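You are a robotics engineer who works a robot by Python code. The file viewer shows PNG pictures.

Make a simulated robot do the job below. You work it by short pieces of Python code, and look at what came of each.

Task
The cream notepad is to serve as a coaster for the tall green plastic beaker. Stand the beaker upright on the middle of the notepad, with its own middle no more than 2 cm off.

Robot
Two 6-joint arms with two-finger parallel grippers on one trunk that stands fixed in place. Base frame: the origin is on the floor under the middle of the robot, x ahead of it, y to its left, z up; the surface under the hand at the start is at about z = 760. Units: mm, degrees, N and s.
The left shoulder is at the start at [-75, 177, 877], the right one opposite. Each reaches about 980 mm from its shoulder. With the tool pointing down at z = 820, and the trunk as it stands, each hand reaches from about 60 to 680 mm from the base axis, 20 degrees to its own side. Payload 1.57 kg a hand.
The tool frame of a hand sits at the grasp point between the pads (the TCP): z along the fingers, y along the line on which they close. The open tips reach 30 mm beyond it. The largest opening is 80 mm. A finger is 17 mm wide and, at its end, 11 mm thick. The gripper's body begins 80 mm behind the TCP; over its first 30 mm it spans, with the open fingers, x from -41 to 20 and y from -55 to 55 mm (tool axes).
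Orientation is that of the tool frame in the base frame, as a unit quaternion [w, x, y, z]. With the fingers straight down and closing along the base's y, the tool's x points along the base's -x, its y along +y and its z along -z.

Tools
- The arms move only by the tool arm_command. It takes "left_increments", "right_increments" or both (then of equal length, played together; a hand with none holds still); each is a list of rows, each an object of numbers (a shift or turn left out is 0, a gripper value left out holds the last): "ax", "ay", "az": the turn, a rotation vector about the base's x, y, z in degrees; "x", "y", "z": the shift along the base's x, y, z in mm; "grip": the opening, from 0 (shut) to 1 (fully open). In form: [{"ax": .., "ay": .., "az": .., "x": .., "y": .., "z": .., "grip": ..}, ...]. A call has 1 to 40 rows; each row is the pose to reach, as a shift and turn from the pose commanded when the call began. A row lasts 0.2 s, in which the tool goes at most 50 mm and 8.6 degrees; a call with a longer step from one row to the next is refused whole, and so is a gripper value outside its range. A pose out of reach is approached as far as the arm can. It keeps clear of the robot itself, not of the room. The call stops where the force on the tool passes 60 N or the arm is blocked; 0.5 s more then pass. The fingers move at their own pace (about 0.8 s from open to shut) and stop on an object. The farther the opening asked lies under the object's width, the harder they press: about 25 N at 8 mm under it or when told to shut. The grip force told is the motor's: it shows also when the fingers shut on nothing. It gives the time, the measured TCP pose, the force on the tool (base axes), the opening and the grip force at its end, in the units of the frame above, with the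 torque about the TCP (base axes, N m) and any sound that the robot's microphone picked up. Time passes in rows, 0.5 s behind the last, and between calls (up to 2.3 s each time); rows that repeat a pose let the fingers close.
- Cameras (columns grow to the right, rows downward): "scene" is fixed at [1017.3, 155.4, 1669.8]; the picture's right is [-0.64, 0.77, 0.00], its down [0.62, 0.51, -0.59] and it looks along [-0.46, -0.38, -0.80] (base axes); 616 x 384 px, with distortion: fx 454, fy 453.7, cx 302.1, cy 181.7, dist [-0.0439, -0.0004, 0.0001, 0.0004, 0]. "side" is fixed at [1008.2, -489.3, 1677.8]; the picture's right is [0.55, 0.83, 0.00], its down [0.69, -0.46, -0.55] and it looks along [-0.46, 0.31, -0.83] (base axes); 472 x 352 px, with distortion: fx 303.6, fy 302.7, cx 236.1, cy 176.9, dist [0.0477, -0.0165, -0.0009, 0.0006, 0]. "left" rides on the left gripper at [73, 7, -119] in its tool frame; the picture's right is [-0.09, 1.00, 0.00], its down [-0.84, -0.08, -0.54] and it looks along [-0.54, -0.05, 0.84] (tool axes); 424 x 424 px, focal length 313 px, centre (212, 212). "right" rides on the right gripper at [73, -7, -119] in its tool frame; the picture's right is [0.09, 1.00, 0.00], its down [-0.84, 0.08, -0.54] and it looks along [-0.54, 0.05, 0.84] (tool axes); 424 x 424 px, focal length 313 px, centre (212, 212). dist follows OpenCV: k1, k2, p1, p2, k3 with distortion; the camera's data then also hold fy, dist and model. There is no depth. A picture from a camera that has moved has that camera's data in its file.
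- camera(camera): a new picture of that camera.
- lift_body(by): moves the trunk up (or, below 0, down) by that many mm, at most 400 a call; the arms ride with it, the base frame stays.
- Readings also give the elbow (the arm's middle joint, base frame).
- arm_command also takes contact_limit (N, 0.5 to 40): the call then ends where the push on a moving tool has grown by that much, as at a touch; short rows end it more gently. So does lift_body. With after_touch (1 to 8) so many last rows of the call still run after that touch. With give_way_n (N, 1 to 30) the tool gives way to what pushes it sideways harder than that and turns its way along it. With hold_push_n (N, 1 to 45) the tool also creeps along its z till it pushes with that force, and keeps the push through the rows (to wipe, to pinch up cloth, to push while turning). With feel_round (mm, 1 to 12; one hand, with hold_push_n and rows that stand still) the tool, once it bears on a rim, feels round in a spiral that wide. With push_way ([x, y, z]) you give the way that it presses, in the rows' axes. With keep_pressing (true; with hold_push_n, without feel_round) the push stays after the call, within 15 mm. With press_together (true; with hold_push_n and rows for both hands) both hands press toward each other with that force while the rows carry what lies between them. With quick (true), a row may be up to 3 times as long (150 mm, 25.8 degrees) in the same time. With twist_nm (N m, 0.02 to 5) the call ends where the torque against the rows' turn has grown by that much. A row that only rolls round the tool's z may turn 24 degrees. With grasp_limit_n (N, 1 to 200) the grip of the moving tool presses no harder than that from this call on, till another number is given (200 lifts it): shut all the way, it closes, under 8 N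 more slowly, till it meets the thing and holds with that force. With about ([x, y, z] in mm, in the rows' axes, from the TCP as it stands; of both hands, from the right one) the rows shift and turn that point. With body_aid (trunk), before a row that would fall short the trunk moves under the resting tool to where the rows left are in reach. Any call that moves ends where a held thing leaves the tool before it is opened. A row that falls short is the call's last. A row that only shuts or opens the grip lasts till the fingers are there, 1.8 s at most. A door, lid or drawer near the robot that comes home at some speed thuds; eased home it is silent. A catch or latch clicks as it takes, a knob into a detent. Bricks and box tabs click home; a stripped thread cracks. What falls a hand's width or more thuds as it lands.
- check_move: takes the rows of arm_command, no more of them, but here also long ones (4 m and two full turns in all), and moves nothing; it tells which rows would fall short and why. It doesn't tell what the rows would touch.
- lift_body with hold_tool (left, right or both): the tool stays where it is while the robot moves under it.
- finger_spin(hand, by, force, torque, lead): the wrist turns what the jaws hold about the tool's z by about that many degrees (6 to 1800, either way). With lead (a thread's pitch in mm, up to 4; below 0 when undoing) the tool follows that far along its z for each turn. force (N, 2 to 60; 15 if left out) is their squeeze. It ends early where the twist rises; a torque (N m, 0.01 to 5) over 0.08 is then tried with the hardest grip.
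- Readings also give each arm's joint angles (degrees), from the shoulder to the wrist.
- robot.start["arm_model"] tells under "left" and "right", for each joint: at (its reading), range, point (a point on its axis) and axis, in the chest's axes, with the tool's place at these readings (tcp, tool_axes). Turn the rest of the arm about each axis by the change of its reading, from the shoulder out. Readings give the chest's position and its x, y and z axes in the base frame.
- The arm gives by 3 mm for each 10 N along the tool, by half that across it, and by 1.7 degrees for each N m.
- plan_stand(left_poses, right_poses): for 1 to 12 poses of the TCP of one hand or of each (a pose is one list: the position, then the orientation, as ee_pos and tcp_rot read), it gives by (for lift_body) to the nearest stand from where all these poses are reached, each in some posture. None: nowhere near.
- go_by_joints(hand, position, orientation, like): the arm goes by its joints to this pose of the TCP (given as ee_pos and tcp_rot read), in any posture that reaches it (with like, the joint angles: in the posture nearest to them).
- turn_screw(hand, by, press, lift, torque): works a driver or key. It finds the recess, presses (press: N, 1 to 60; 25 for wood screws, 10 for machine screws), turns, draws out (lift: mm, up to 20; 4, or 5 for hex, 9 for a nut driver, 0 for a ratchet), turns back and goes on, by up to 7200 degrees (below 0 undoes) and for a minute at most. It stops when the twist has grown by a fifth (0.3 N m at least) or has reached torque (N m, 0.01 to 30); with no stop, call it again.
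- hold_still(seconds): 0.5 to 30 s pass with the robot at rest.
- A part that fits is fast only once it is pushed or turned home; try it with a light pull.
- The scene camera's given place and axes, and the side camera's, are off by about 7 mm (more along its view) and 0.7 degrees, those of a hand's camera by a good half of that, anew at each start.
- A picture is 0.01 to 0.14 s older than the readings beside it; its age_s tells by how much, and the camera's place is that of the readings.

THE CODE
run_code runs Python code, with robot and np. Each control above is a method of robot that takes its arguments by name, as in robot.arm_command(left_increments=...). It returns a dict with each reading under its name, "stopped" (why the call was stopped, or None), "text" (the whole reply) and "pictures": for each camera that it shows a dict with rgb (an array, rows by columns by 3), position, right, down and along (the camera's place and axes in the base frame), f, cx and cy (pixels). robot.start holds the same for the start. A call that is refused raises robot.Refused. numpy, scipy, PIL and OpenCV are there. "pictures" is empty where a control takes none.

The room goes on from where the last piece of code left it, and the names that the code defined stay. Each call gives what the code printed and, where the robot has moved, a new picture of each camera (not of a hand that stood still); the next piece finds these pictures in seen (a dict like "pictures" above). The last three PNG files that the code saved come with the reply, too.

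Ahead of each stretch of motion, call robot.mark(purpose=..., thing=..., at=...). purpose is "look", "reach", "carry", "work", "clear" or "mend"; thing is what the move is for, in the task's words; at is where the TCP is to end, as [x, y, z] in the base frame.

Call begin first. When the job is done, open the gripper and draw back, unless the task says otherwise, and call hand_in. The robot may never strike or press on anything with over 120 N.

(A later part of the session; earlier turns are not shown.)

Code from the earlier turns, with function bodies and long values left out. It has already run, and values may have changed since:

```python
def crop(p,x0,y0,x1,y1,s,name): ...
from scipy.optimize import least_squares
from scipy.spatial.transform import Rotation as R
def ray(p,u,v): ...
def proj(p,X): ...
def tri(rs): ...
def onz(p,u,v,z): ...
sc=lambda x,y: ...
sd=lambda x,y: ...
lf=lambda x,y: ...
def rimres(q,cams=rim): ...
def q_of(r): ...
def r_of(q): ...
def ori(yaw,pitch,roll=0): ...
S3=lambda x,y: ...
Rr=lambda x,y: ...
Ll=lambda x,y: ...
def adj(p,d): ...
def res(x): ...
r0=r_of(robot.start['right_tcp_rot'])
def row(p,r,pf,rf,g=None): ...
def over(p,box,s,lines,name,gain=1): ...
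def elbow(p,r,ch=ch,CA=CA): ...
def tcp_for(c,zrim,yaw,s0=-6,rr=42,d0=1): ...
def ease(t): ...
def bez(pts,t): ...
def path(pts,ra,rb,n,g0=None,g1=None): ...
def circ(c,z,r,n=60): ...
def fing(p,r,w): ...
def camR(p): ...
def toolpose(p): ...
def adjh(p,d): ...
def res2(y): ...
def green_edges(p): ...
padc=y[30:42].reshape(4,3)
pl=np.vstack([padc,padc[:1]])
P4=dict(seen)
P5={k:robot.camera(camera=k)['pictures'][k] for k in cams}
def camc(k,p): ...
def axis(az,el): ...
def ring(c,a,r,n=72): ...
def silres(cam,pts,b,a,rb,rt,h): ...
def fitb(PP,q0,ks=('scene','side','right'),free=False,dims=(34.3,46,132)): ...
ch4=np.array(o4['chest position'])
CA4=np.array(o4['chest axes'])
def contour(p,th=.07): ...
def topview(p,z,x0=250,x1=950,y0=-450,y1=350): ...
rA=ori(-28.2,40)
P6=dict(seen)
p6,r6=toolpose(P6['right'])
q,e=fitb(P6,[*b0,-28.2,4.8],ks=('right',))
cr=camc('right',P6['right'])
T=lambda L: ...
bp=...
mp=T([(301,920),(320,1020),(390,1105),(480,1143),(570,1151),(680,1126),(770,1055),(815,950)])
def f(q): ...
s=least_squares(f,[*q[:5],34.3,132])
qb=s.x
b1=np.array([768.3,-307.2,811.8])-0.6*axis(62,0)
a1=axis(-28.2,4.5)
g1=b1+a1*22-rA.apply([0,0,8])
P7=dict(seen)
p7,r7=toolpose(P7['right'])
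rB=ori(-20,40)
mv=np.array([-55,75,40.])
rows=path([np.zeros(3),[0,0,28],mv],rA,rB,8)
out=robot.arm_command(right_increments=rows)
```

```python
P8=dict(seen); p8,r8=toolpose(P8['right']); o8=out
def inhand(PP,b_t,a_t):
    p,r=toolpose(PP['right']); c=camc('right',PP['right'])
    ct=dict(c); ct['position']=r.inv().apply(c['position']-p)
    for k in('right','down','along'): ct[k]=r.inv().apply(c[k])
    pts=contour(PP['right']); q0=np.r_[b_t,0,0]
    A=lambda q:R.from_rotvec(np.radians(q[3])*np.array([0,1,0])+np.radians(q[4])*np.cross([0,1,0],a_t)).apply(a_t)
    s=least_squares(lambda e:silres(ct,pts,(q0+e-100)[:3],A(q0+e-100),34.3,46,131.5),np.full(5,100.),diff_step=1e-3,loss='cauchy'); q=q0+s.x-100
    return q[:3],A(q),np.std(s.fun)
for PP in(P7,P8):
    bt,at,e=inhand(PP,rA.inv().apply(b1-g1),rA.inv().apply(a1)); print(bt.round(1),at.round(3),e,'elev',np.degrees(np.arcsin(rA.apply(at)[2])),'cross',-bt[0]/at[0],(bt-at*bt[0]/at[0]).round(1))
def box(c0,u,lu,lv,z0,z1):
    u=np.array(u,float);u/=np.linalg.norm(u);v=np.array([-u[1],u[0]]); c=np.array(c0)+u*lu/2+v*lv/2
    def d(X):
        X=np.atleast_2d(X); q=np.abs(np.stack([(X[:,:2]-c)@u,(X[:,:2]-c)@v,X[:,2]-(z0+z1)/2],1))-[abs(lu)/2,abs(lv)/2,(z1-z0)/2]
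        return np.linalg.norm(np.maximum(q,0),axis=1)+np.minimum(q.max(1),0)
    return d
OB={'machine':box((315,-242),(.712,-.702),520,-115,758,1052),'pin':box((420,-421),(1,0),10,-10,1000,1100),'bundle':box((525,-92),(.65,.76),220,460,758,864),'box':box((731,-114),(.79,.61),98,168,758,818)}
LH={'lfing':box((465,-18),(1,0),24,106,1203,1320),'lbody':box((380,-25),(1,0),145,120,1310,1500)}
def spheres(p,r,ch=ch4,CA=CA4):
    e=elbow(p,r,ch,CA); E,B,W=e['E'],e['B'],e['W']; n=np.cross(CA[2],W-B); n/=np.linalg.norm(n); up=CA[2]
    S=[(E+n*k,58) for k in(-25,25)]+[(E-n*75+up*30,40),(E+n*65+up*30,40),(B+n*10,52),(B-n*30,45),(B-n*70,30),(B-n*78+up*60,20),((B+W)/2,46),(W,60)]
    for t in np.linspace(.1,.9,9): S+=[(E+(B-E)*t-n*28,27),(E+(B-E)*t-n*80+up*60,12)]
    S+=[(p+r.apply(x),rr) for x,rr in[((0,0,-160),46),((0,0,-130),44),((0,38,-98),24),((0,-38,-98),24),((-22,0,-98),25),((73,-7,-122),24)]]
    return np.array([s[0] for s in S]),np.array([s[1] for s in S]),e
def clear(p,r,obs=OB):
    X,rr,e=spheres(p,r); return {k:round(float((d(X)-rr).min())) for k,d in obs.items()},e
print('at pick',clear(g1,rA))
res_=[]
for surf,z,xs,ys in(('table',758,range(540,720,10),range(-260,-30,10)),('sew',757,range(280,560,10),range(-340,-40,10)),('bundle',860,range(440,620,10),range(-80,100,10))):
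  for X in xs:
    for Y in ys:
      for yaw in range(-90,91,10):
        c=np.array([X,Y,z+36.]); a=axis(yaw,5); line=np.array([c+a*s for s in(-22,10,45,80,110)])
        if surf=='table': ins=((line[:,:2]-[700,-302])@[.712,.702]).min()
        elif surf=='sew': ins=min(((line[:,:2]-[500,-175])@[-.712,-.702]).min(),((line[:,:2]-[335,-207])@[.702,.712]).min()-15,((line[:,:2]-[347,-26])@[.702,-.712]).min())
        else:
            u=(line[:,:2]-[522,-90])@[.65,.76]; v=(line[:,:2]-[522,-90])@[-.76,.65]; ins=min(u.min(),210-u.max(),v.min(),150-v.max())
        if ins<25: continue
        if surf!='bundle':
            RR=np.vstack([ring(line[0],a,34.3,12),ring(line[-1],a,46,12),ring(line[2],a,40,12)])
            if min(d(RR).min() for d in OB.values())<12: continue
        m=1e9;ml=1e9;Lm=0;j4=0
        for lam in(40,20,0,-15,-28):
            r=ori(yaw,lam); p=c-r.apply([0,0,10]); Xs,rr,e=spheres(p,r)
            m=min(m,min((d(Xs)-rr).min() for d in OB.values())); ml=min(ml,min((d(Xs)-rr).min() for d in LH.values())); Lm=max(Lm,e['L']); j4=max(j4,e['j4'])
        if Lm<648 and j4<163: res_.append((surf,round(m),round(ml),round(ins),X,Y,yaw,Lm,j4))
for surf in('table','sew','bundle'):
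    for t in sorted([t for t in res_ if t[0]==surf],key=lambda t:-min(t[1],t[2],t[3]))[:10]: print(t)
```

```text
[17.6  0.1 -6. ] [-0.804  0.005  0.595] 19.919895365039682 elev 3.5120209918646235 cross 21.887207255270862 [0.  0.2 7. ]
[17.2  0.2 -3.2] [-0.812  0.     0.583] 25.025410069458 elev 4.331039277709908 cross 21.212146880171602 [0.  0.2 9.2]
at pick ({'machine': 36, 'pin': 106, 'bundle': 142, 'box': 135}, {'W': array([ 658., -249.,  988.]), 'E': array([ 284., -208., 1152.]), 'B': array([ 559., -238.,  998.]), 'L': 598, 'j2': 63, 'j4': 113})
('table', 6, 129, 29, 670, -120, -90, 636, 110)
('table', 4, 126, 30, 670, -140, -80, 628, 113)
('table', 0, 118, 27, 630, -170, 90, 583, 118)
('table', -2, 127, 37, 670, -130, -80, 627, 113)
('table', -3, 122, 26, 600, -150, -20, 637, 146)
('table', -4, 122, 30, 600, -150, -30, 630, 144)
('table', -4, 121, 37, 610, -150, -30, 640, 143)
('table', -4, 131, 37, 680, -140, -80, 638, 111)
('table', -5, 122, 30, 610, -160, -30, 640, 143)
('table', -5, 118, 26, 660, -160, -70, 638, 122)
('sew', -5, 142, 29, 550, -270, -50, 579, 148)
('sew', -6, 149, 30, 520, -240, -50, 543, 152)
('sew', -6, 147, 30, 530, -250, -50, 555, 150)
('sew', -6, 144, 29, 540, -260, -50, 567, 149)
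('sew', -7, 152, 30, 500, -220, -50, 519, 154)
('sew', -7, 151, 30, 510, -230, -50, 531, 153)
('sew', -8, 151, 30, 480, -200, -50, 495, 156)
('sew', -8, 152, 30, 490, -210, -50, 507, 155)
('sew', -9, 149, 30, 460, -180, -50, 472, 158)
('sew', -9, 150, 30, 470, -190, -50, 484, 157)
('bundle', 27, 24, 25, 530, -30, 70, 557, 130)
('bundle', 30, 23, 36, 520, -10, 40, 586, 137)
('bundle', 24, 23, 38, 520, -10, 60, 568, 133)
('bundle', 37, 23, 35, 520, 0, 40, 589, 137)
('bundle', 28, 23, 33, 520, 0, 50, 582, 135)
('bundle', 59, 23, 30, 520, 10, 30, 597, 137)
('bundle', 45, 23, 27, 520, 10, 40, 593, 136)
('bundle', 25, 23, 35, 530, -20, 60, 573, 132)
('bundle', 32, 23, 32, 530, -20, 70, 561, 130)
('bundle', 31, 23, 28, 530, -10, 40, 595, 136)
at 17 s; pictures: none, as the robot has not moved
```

```python
bt=np.array([17.6,0,-4.8]); at=rA.inv().apply(axis(-28.2,4.6))
def beak(p,r,bt,at):
    b=p+r.apply(bt); a=r.apply(at); return np.vstack([ring(b+a*s,a,34.3+s*.089,24) for s in(0,44,88,132)])
def audit(rows,p,r,bt=None,at=None,obs=OB):
    for w in rows:
        pp=p+[w['x'],w['y'],w['z']]; rr=R.from_rotvec([w['ax'],w['ay'],w['az']],degrees=True)*r
        c,e=clear(pp,rr,obs); s=''
        if bt is not None:
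            X=beak(pp,rr,bt,at); s={k:round(float(d(X).min())) for k,d in OB.items() if k in('bundle','box')},round(X[:,2].min())
        print(pp.round(),c,e['L'],s)
YB=32; rC=ori(YB,40); cB=np.array([520,8,896.]); pC=cB-rC.apply([0,0,8])
rows=path([p8,[705,-205,945],[560,-35,960],pC+[0,0,20]],rB,rC,17)
lrows=path([np.zeros(3),[-30,160,0]],r0,r0,10); lrows+= [lrows[-1]]*7
print(robot.check_move(right_increments=rows,left_increments=lrows)['text']); audit(rows,p8,rB,bt,at,{**OB,**LH})
```

```text
every row is in reach
[ 728. -238.  862.] {'machine': 72, 'pin': 145, 'bundle': 114, 'box': 121, 'lfing': 176, 'lbody': 130} 530 ({'bundle': 221, 'box': 92}, 819)
[ 725. -234.  869.] {'machine': 75, 'pin': 144, 'bundle': 114, 'box': 127, 'lfing': 171, 'lbody': 132} 527 ({'bundle': 216, 'box': 91}, 826)
[ 720. -228.  879.] {'machine': 78, 'pin': 143, 'bundle': 114, 'box': 137, 'lfing': 163, 'lbody': 135} 521 ({'bundle': 207, 'box': 90}, 836)
[ 712. -217.  891.] {'machine': 74, 'pin': 143, 'bundle': 113, 'box': 149, 'lfing': 153, 'lbody': 141} 511 ({'bundle': 194, 'box': 90}, 848)
[ 700. -202.  904.] {'machine': 72, 'pin': 145, 'bundle': 111, 'box': 162, 'lfing': 141, 'lbody': 150} 499 ({'bundle': 175, 'box': 86}, 861)
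[ 684. -183.  916.] {'machine': 71, 'pin': 151, 'bundle': 109, 'box': 176, 'lfing': 129, 'lbody': 165} 483 ({'bundle': 152, 'box': 82}, 873)
[ 664. -159.  926.] {'machine': 71, 'pin': 161, 'bundle': 107, 'box': 188, 'lfing': 118, 'lbody': 180} 465 ({'bundle': 124, 'box': 76}, 883)
[ 642. -133.  934.] {'machine': 71, 'pin': 174, 'bundle': 107, 'box': 198, 'lfing': 100, 'lbody': 175} 445 ({'bundle': 95, 'box': 76}, 891)
[ 618. -105.  939.] {'machine': 70, 'pin': 189, 'bundle': 110, 'box': 206, 'lfing': 84, 'lbody': 165} 426 ({'bundle': 67, 'box': 78}, 896)
[595. -79. 942.] {'machine': 68, 'pin': 204, 'bundle': 112, 'box': 212, 'lfing': 71, 'lbody': 157} 407 ({'bundle': 46, 'box': 81}, 899)
[573. -55. 941.] {'machine': 67, 'pin': 219, 'bundle': 113, 'box': 218, 'lfing': 65, 'lbody': 153} 391 ({'bundle': 36, 'box': 80}, 898)
[555. -34. 939.] {'machine': 66, 'pin': 231, 'bundle': 111, 'box': 224, 'lfing': 64, 'lbody': 152} 378 ({'bundle': 33, 'box': 78}, 896)
[540. -19. 935.] {'machine': 66, 'pin': 239, 'bundle': 108, 'box': 226, 'lfing': 69, 'lbody': 154} 367 ({'bundle': 28, 'box': 74}, 892)
[529.  -7. 930.] {'machine': 66, 'pin': 245, 'bundle': 104, 'box': 225, 'lfing': 73, 'lbody': 156} 360 ({'bundle': 24, 'box': 72}, 888)
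[521.   0. 926.] {'machine': 64, 'pin': 247, 'bundle': 101, 'box': 223, 'lfing': 77, 'lbody': 160} 355 ({'bundle': 19, 'box': 71}, 883)
[517.   4. 923.] {'machine': 63, 'pin': 249, 'bundle': 99, 'box': 221, 'lfing': 81, 'lbody': 163} 353 ({'bundle': 16, 'box': 71}, 880)
[516.   5. 922.] {'machine': 63, 'pin': 249, 'bundle': 98, 'box': 220, 'lfing': 81, 'lbody': 164} 352 ({'bundle': 15, 'box': 71}, 879)
at 17 s; pictures: scene, side
```

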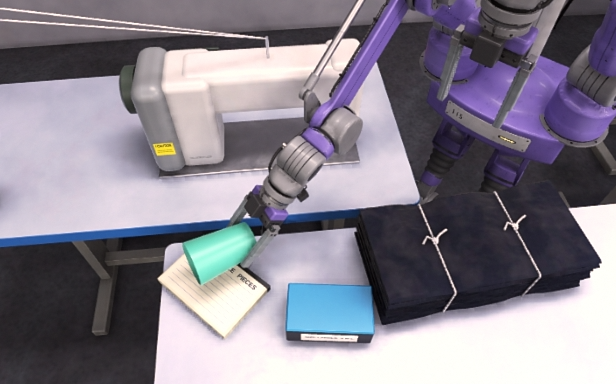

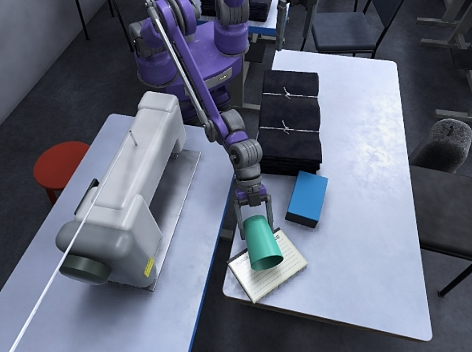

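```python
robot.mark(purpose="mend",thing="tall green plastic beaker",at=[float(v) for v in pC])
out=robot.arm_command(right_increments=rows,left_increments=lrows); print(out['text'])
```

```text
time: 21.2
left_ee_pos: [444.4, 194.8, 1232.7]
left_tcp_rot: [0.0, 0.0, 1.0, -0.001]
left_contact_force: [0.0, -0.8, 0.0]
left_wrist_torque: [-0.04, 0.02, 0.04]
left_width: 79.9
left_grip_force: 0.1
left_joint angles: [2.4, 7.8, 0.0, 65.4, 0.2, 84.1, -2.5]
left_elbow: [45.9, 178.2, 1362.2]
right_ee_pos: [517.1, 3.4, 921.6]
right_tcp_rot: [0.33, -0.26, 0.902, 0.095]
right_contact_force: [0.0, 0.5, -0.5]
right_wrist_torque: [-0.06, 0.03, 0.01]
right_width: 74.7
right_grip_force: 18.5
right_joint angles: [-13.9, 18.4, 0.0, 134.0, 14.6, 46.6, -25.2]
right_elbow: [104.3, -151.7, 1339.4]
left joints allow a turn about the tool's z of: [170.0, -170.0]
right joints allow a turn about the tool's z of: [190.0, -140.0]
trunk travel left (down, up): [-308.0, 20.0]
chest position: [-65.2, 1.0, 1031.2]
chest axes: [[0.9946, 0.0, -0.1034], [0.0, 1.0, 0.0001], [0.1034, -0.0001, 0.9946]]
at 21 s; pictures: scene, right, left, side
```

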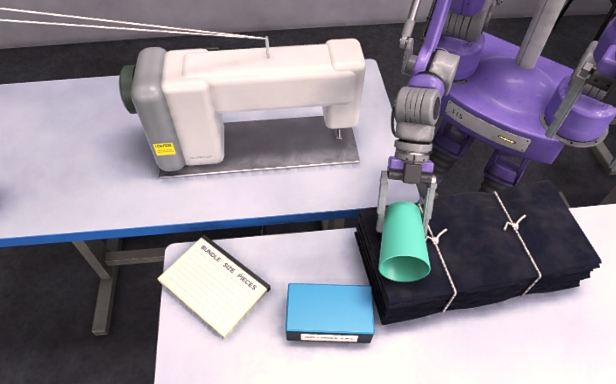

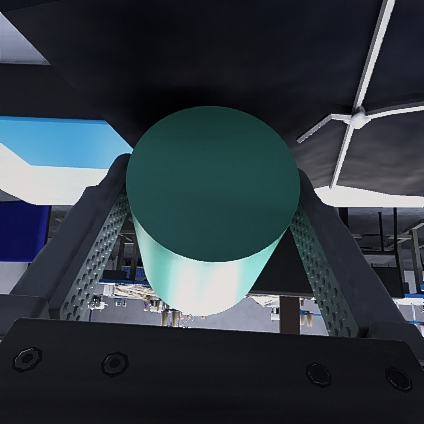

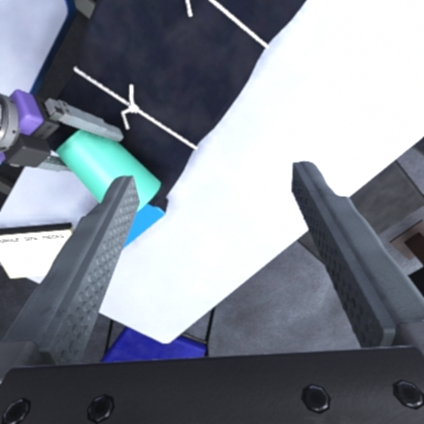

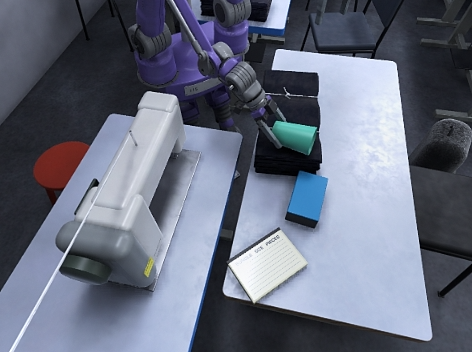

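```python
P9=dict(seen)
rows=[dict(z=-float(z)) for z in (4,8,11,13.5,16,18,20,22,24,26,28,30)]
robot.mark(purpose="mend",thing="tall green plastic beaker",at=[float(v) for v in pC])
out=robot.arm_command(right_increments=rows,contact_limit=3); print(out['text'])
```

```text
time: 22.8
left_ee_pos: [444.2, 194.9, 1232.8]
left_tcp_rot: [0.0, 0.0, 1.0, -0.001]
left_contact_force: [-0.2, -0.2, -0.5]
left_wrist_torque: [-0.04, 0.0, -0.03]
left_width: 79.9
left_grip_force: 0.1
left_joint angles: [2.4, 7.8, 0.0, 65.4, 0.2, 84.1, -2.5]
left_elbow: [45.9, 178.2, 1362.2]
right_ee_pos: [516.3, 2.6, 909.9]
right_tcp_rot: [0.331, -0.26, 0.902, 0.096]
right_contact_force: [0.1, 0.0, 0.1]
right_wrist_torque: [0.02, -0.06, -0.03]
right_width: 74.7
right_grip_force: 18.0
right_joint angles: [-13.8, 20.0, 0.0, 136.2, 14.8, 46.5, -25.4]
right_elbow: [111.7, -148.7, 1339.4]
right joints allow a turn about the tool's z of: [190.0, -140.0]
trunk travel left (down, up): [-308.0, 20.0]
chest position: [-65.4, 1.1, 1031.2]
chest axes: [[0.9946, 0.0, -0.1034], [0.0, 1.0, 0.0], [0.1034, 0.0, 0.9946]]
stopped in row 5 (right hand): the force on the tool changed by as much as was asked; the commanded pose now lies on the row's line, as far along as the tool got
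at 23 s; pictures: scene, right, side
```

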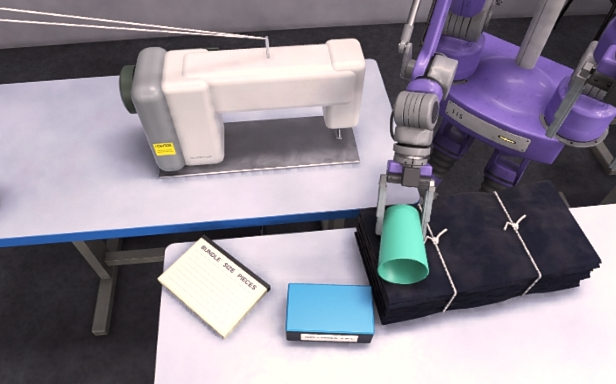

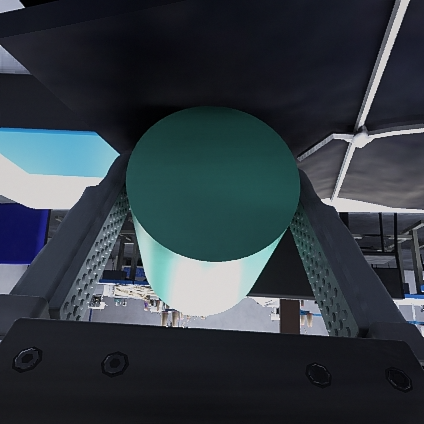

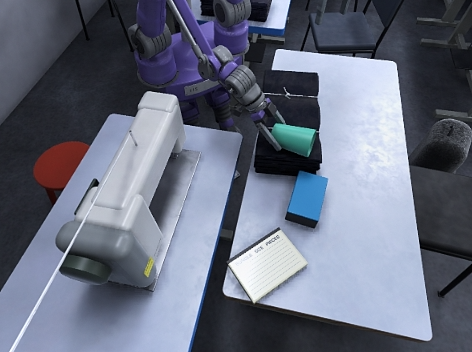

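```python
P10=dict(seen); p10,r10=toolpose(P10['right']); print(p10)
c=p10+rC.apply([0,0,8.5]); n=13
rows=[dict(grip=1.0)]
for i in range(1,n+1):
    t=ease(i/n); r=ori(YB,40-67*t); rows.append(row(c-axis(YB,5)*1.0*t-r.apply([0,0,8.5+5*t]),r,p10,rC,1.0))
rD=ori(YB,-27); pD=p10+[rows[-1][k] for k in'xyz']
t=robot.check_move(right_increments=rows)['text']; print(t)
if t.startswith('every'):
    robot.mark(purpose="mend",thing="tall green plastic beaker",at=[float(v) for v in pD])
    out=robot.arm_command(right_increments=rows); print(out['text'])
```

```text
[515.13216633   1.6478     910.40895733]
every row is in reach
time: 26.0
left_ee_pos: [444.4, 194.8, 1232.8]
left_tcp_rot: [0.0, 0.0, 1.0, -0.001]
left_contact_force: [-0.4, 0.5, 0.1]
left_wrist_torque: [0.01, 0.0, -0.02]
left_width: 79.9
left_grip_force: 0.1
left_joint angles: [2.4, 7.8, 0.0, 65.4, 0.2, 84.0, -2.5]
left_elbow: [45.9, 178.2, 1362.2]
right_ee_pos: [524.7, 9.9, 915.9]
right_tcp_rot: [-0.223, -0.269, 0.935, -0.063]
right_contact_force: [0.3, -0.8, 0.0]
right_wrist_torque: [0.0, 0.0, 0.0]
right_width: 80.0
right_grip_force: 0.1
right_joint angles: [-20.7, 51.0, 0.0, 102.1, -7.5, 110.8, -12.1]
right_elbow: [235.3, -80.2, 1218.3]
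right joints allow a turn about the tool's z of: [180.0, -160.0]
trunk travel left (down, up): [-308.0, 20.0]
chest position: [-65.2, 1.0, 1031.2]
chest axes: [[0.9946, 0.0, -0.1034], [0.0, 1.0, 0.0001], [0.1034, -0.0001, 0.9946]]
at 26 s; pictures: scene, right, side
```

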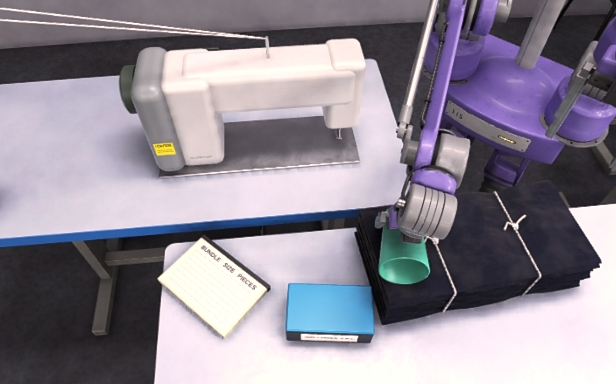

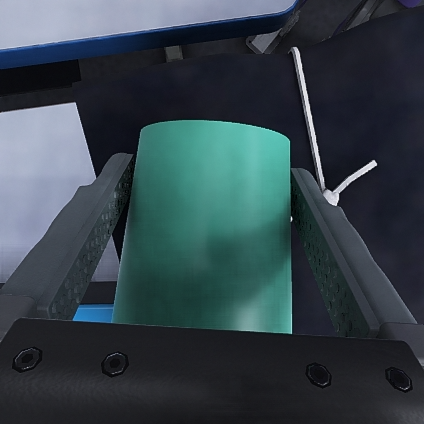

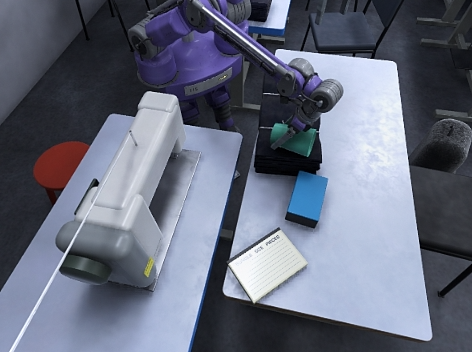

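```python
P11=dict(seen); p11,r11=toolpose(P11['right']); print(p11,pD)
bw=p10+rC.apply(bt); aw=rC.apply(at)
L=[ring(bw,aw,34.3),ring(bw+aw*70,aw,40.5),ring(bw+aw*132,aw,46)]+fing(p11,r11,80)
over(camc('right',P11['right']),(80,100,340,340),5,L,'c.png',1.2)
over(camc('side',P11['side']),(250,90,350,180),10,L,'b.png',1.4)
over(camc('right',P10['right']),(80,90,340,330),5,L[:3],'a.png',1.2)
```

```text
[526.63896009  10.34853205 916.12155616] [524.11839921   7.26302152 915.8390119 ]
at 26 s; pictures: c.png, b.png, a.png
```

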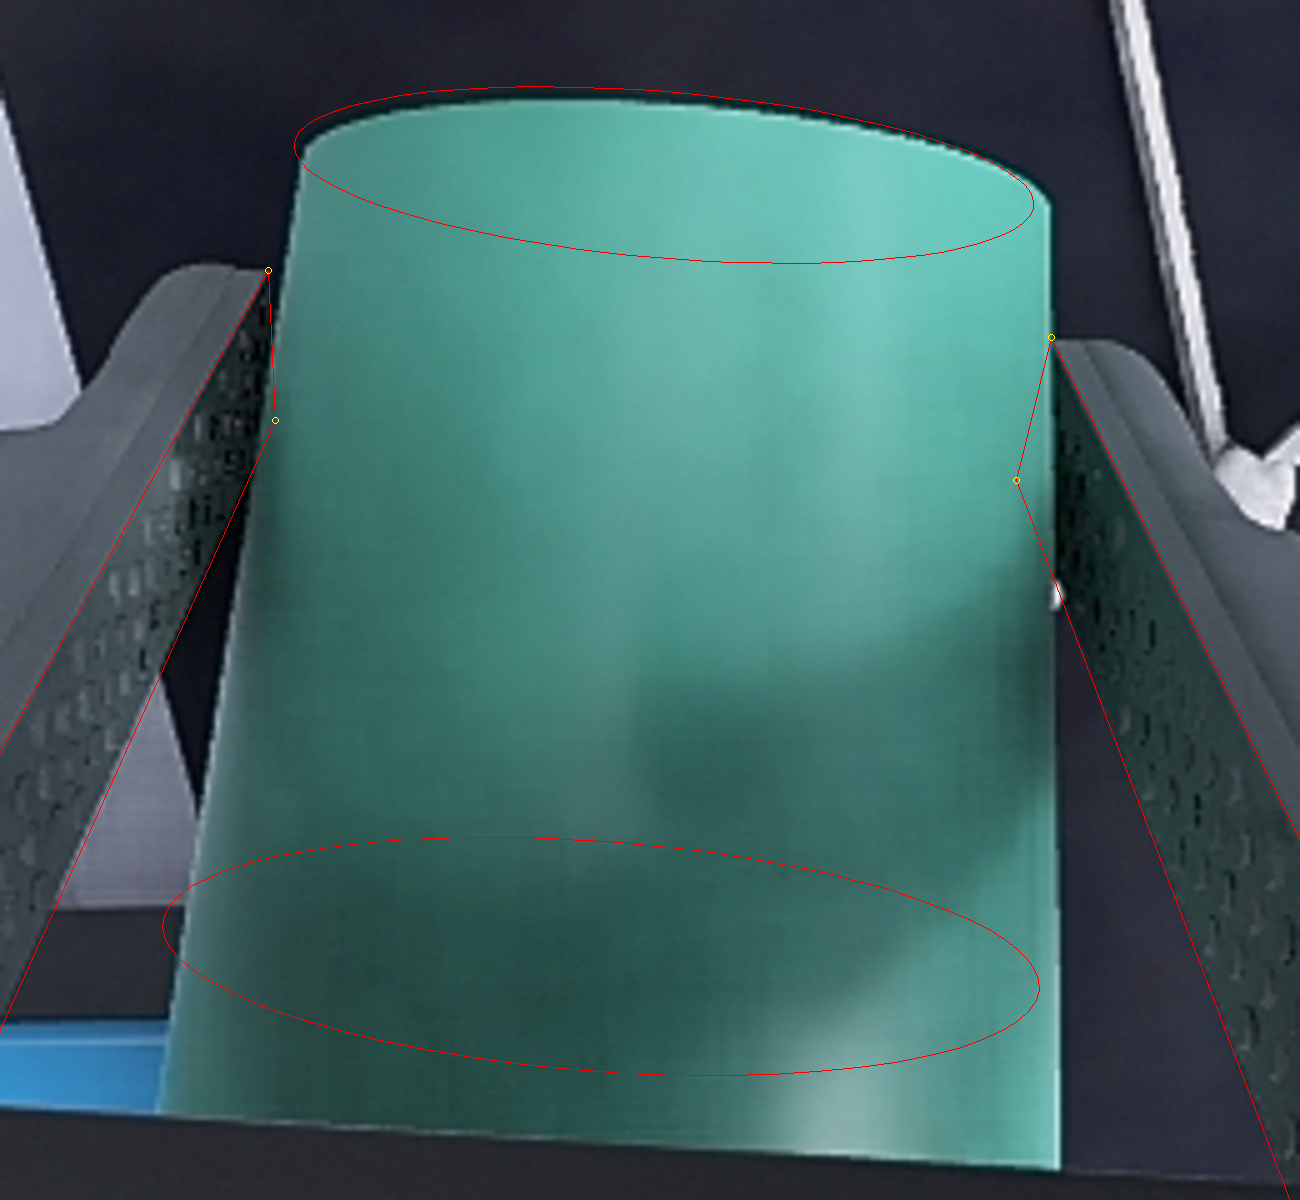

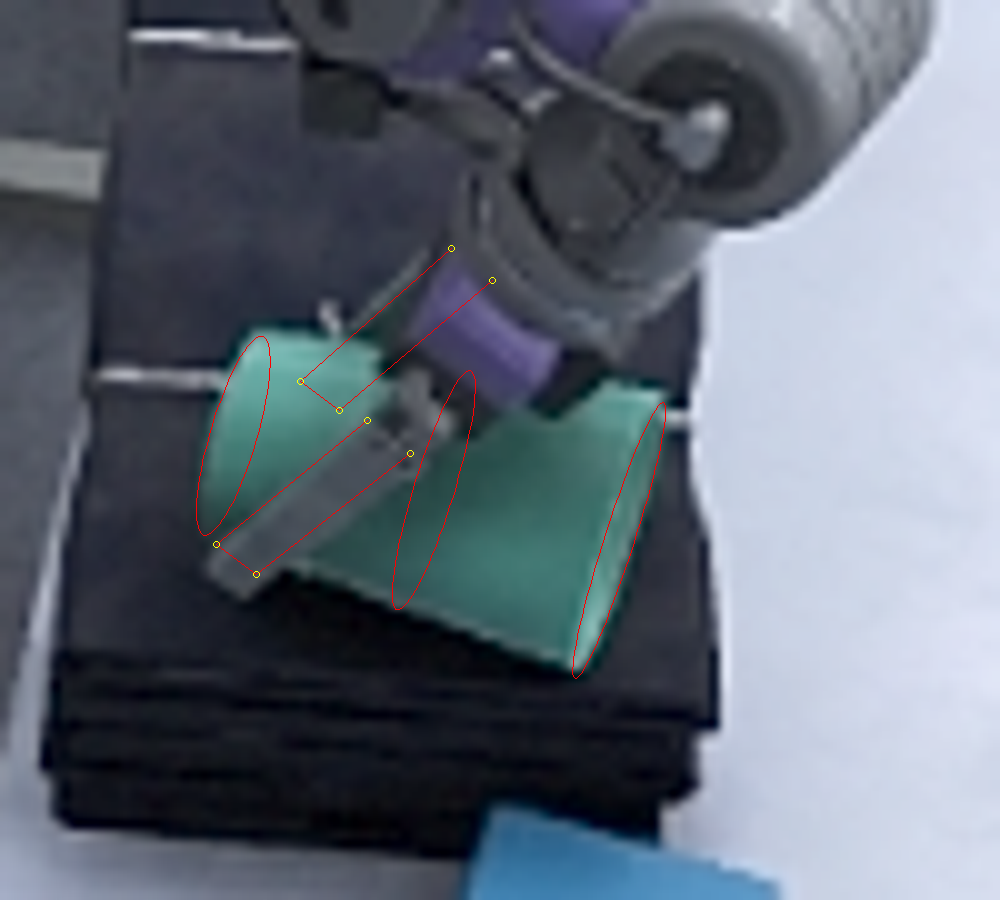

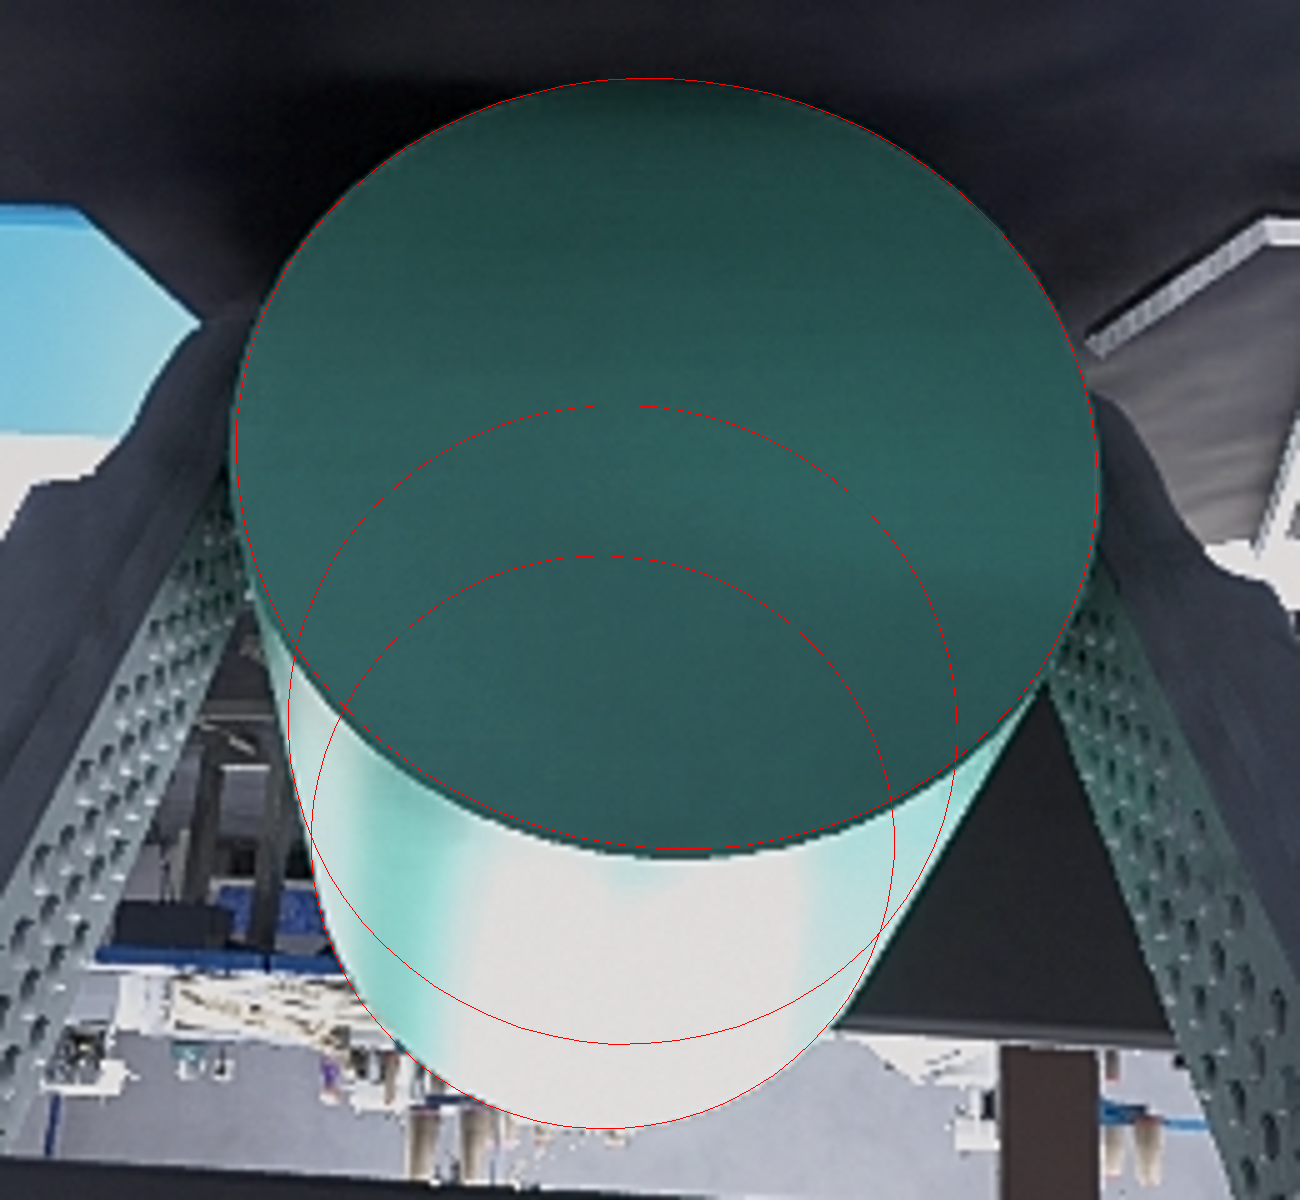

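```python
robot.mark(purpose="mend",thing="tall green plastic beaker",at=[float(v) for v in p11])
out=robot.arm_command(right_increments=[dict(grip=0.0)],grasp_limit_n=20); print(out['text'])
```

```text
time: 26.8
left_ee_pos: [444.4, 194.9, 1232.8]
left_tcp_rot: [0.0, 0.0, 1.0, -0.001]
left_contact_force: [0.5, -0.4, 0.2]
left_mean force: [0.03, -0.18, -0.1]
left_wrist_torque: [0.02, 0.02, 0.02]
left_width: 79.9
left_grip_force: 0.0
left_joint angles: [2.4, 7.8, 0.0, 65.4, 0.2, 84.1, -2.5]
left_elbow: [45.9, 178.2, 1362.2]
right_ee_pos: [524.7, 9.9, 915.8]
right_tcp_rot: [-0.225, -0.27, 0.934, -0.064]
right_contact_force: [0.3, 0.0, 0.1]
right_mean force: [-0.13, -0.11, -0.25]
right_wrist_torque: [0.0, 0.05, 0.03]
right_width: 74.9
right_grip_force: 18.9
right_joint angles: [-20.7, 51.1, 0.0, 102.1, -7.5, 110.9, -12.1]
right_elbow: [235.3, -80.2, 1218.3]
right joints allow a turn about the tool's z of: [180.0, -160.0]
trunk travel left (down, up): [-308.0, 20.0]
chest position: [-65.2, 1.1, 1031.2]
chest axes: [[0.9946, 0.0, -0.1034], [0.0, 1.0, 0.0], [0.1034, 0.0, 0.9946]]
at 27 s; pictures: scene, right, side
```

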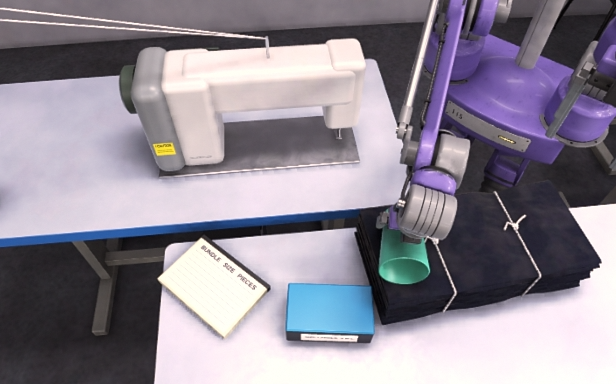

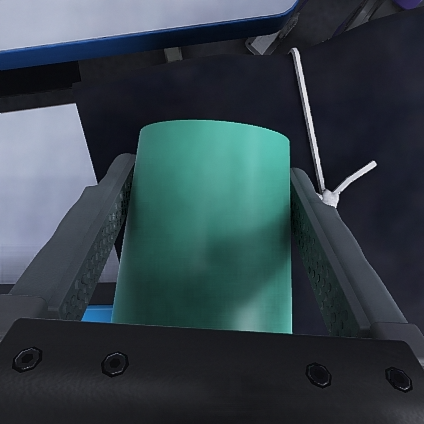

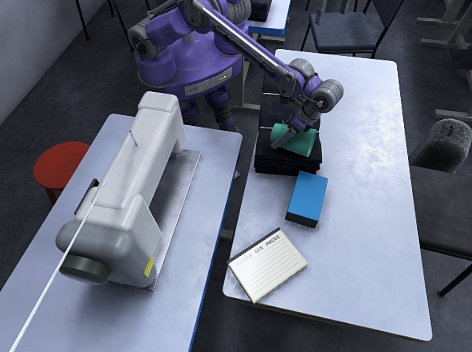

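```python
P12=dict(seen); p12,r12=toolpose(P12['right'])
def toolcam(PP):
    p,r=toolpose(PP['right']); c=camc('right',PP['right']); ct=dict(c); ct['position']=r.inv().apply(c['position']-p)
    for k in('right','down','along'): ct[k]=r.inv().apply(c[k])
    return ct
ct=toolcam(P12); pts=contour(P12['right'],.08); pts=pts[(pts[:,1]<160)|((pts[:,1]>270)&(pts[:,1]<318)&(pts[:,0]>108)&(pts[:,0]<296))]
q0=np.r_[r12.inv().apply(bw-p12),32.]
s=least_squares(lambda e:silres(ct,pts,(q0+e-100)[:3],r12.inv().apply(axis((q0+e-100)[3],4.8)),34.6,46.2,131.5),np.full(4,100.),diff_step=1e-3,loss='cauchy'); q=q0+s.x-100
print(q0.round(1),q.round(1),np.median(np.abs(s.fun)))
bt2=q[:3]; at2=r12.inv().apply(axis(q[3],4.8))
def upright(r,a_t):
    a=r.apply(a_t); v=np.cross(a,[0,0,1]); return R.from_rotvec(v/np.linalg.norm(v)*np.arccos(a[2]))*r
rE=upright(ori(-22,58),at2); print((rE*ori(-22,58).inv()).as_rotvec(degrees=True))
padm=padc.mean(0); pE=padm-rE.apply(bt2); print(pE,clear(pE,rE),'tips',[ (f_[:,2].min()).round(1) for f_ in fing(pE,rE,80)],'cam',pE+rE.apply([73,-7,-119]))
rows=path([p12,[545,0,1010],[740,-190,960],pE+[-8,6,110],pE+[0,0,18]],rD,rE,24)
print(robot.check_move(right_increments=rows+[row(pE-[0,0,10],rE,p12,rD)])['text']); audit(rows,p12,rD,bt2,at2)
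```

```text
[21.5 -1.3 25.9 32. ] [19.8  0.7 29.5 31.9] 0.29172566433031416
[-1.55511286e-01 -3.17712957e-02  1.59027785e-15]
[ 801.80080043 -247.35127217  808.93106725] ({'machine': 39, 'pin': 153, 'bundle': 52, 'box': 56}, {'W': array([ 629., -177.,  925.]), 'E': array([ 289., -176., 1142.]), 'B': array([ 529., -177.,  936.]), 'L': 572, 'j2': 65, 'j4': 125}) tips [np.float64(785.8), np.float64(785.9)] cam [ 669.74140717 -201.54293225  809.88639159]
every row is in reach
[527.  10. 918.] {'machine': 168, 'pin': 303, 'bundle': 107, 'box': 161} 596 ({'bundle': 2, 'box': 59}, 866)
[529.   9. 923.] {'machine': 171, 'pin': 305, 'bundle': 113, 'box': 166} 595 ({'bundle': 7, 'box': 64}, 871)
[532.   7. 931.] {'machine': 177, 'pin': 308, 'bundle': 123, 'box': 175} 592 ({'bundle': 14, 'box': 73}, 878)
[537.   2. 939.] {'machine': 183, 'pin': 312, 'bundle': 134, 'box': 185} 590 ({'bundle': 21, 'box': 83}, 885)
[546.  -6. 948.] {'machine': 188, 'pin': 313, 'bundle': 145, 'box': 195} 588 ({'bundle': 29, 'box': 91}, 893)
[559. -18. 956.] {'machine': 191, 'pin': 315, 'bundle': 156, 'box': 204} 586 ({'bundle': 36, 'box': 101}, 900)
[576. -33. 962.] {'machine': 193, 'pin': 314, 'bundle': 165, 'box': 213} 585 ({'bundle': 41, 'box': 108}, 905)
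[597. -52. 965.] {'machine': 192, 'pin': 310, 'bundle': 168, 'box': 218} 586 ({'bundle': 48, 'box': 111}, 907)
[620. -74. 966.] {'machine': 188, 'pin': 292, 'bundle': 169, 'box': 218} 586 ({'bundle': 64, 'box': 111}, 907)
[645. -98. 963.] {'machine': 179, 'pin': 273, 'bundle': 171, 'box': 215} 587 ({'bundle': 87, 'box': 104}, 905)
[ 670. -123.  959.] {'machine': 169, 'pin': 253, 'bundle': 174, 'box': 208} 588 ({'bundle': 114, 'box': 95}, 901)
[ 695. -146.  951.] {'machine': 157, 'pin': 234, 'bundle': 179, 'box': 199} 589 ({'bundle': 143, 'box': 85}, 894)
[ 718. -169.  942.] {'machine': 144, 'pin': 216, 'bundle': 173, 'box': 186} 589 ({'bundle': 171, 'box': 81}, 886)
[ 739. -188.  931.] {'machine': 131, 'pin': 201, 'bundle': 167, 'box': 172} 588 ({'bundle': 197, 'box': 84}, 877)
[ 756. -205.  918.] {'machine': 117, 'pin': 189, 'bundle': 163, 'box': 157} 586 ({'bundle': 220, 'box': 90}, 867)
[ 770. -218.  905.] {'machine': 104, 'pin': 180, 'bundle': 159, 'box': 142} 583 ({'bundle': 239, 'box': 97}, 857)
[ 781. -228.  891.] {'machine': 91, 'pin': 168, 'bundle': 156, 'box': 128} 580 ({'bundle': 255, 'box': 105}, 846)
[ 789. -236.  878.] {'machine': 79, 'pin': 159, 'bundle': 143, 'box': 115} 577 ({'bundle': 268, 'box': 111}, 835)
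[ 794. -241.  865.] {'machine': 68, 'pin': 154, 'bundle': 123, 'box': 102} 574 ({'bundle': 277, 'box': 116}, 825)
[ 798. -244.  853.] {'machine': 61, 'pin': 152, 'bundle': 104, 'box': 90} 572 ({'bundle': 282, 'box': 121}, 815)
[ 800. -246.  842.] {'machine': 53, 'pin': 151, 'bundle': 88, 'box': 80} 570 ({'bundle': 285, 'box': 124}, 807)
[ 801. -247.  834.] {'machine': 47, 'pin': 152, 'bundle': 75, 'box': 73} 570 ({'bundle': 284, 'box': 126}, 800)
[ 802. -247.  829.] {'machine': 44, 'pin': 152, 'bundle': 68, 'box': 68} 569 ({'bundle': 284, 'box': 126}, 796)
[ 802. -247.  827.] {'machine': 44, 'pin': 153, 'bundle': 65, 'box': 67} 569 ({'bundle': 284, 'box': 126}, 795)
at 27 s; pictures: scene, side
```

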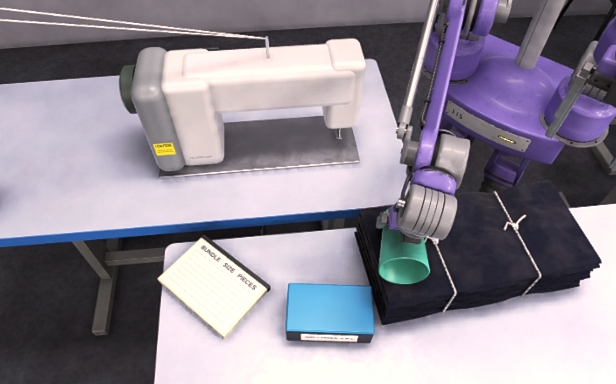

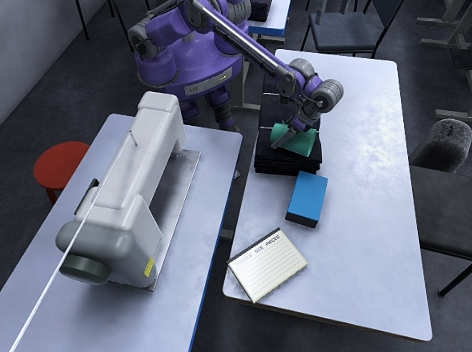

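```python
robot.mark(purpose="carry",thing="tall green plastic beaker",at=[float(v) for v in pE])
out=robot.arm_command(right_increments=rows); print(out['text'])
```

```text
time: 32.0
left_ee_pos: [444.4, 194.8, 1232.8]
left_tcp_rot: [0.0, 0.0, 1.0, -0.001]
left_contact_force: [0.3, 0.3, 0.8]
left_wrist_torque: [0.01, 0.01, 0.0]
left_width: 79.9
left_grip_force: 0.1
left_joint angles: [2.4, 7.8, 0.0, 65.4, 0.2, 84.1, -2.5]
left_elbow: [45.9, 178.2, 1362.2]
right_ee_pos: [800.9, -248.3, 826.3]
right_tcp_rot: [0.475, 0.165, 0.859, -0.092]
right_contact_force: [0.2, -0.5, -0.4]
right_wrist_torque: [-0.04, -0.02, -0.01]
right_width: 74.9
right_grip_force: 18.6
right_joint angles: [0.2, 62.3, 0.0, 123.4, -34.9, 33.1, 42.1]
right_elbow: [286.7, -178.7, 1152.4]
right joints allow a turn about the tool's z of: [130.0, -210.0]
trunk travel left (down, up): [-308.0, 20.0]
chest position: [-65.2, 1.1, 1031.2]
chest axes: [[0.9946, 0.0, -0.1034], [0.0, 1.0, 0.0], [0.1034, 0.0, 0.9946]]
at 32 s; pictures: scene, right, side
```

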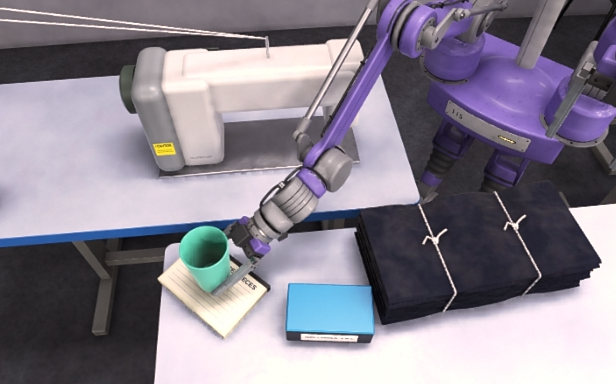

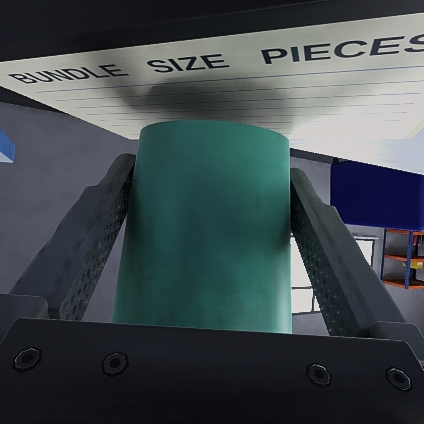

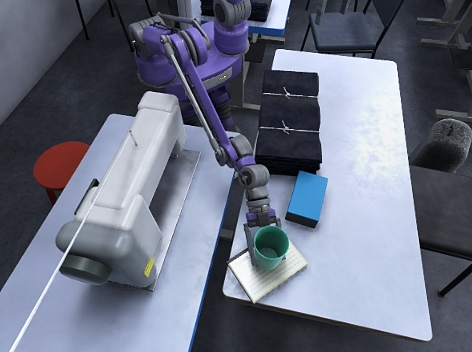

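```python
P13=dict(seen); p13,r13=toolpose(P13['right']); b=p13+r13.apply(bt2); a=r13.apply(at2); print(b,a,padm)
L=[ring(b,a,34.6),ring(b+a*131.5,a,46.2),pl]
over(camc('scene',P13['scene']),(145,210,290,350),7,L,'a.png',1.)
over(camc('side',P13['side']),(210,200,320,310),9,L,'b.png',1.2)
over(camc('right',P13['right']),(0,0,424,240),3,[L[0],np.vstack([np.linspace(pl[i],pl[i+1],10) for i in range(4)])],'c.png',1.3)
```

```text
[ 813.86864457 -253.76369544  795.08162461] [ 0.00505324 -0.0023539   0.99998446] [ 815.49664063 -252.25755068  776.52029854]
at 32 s; pictures: a.png, b.png, c.png
```

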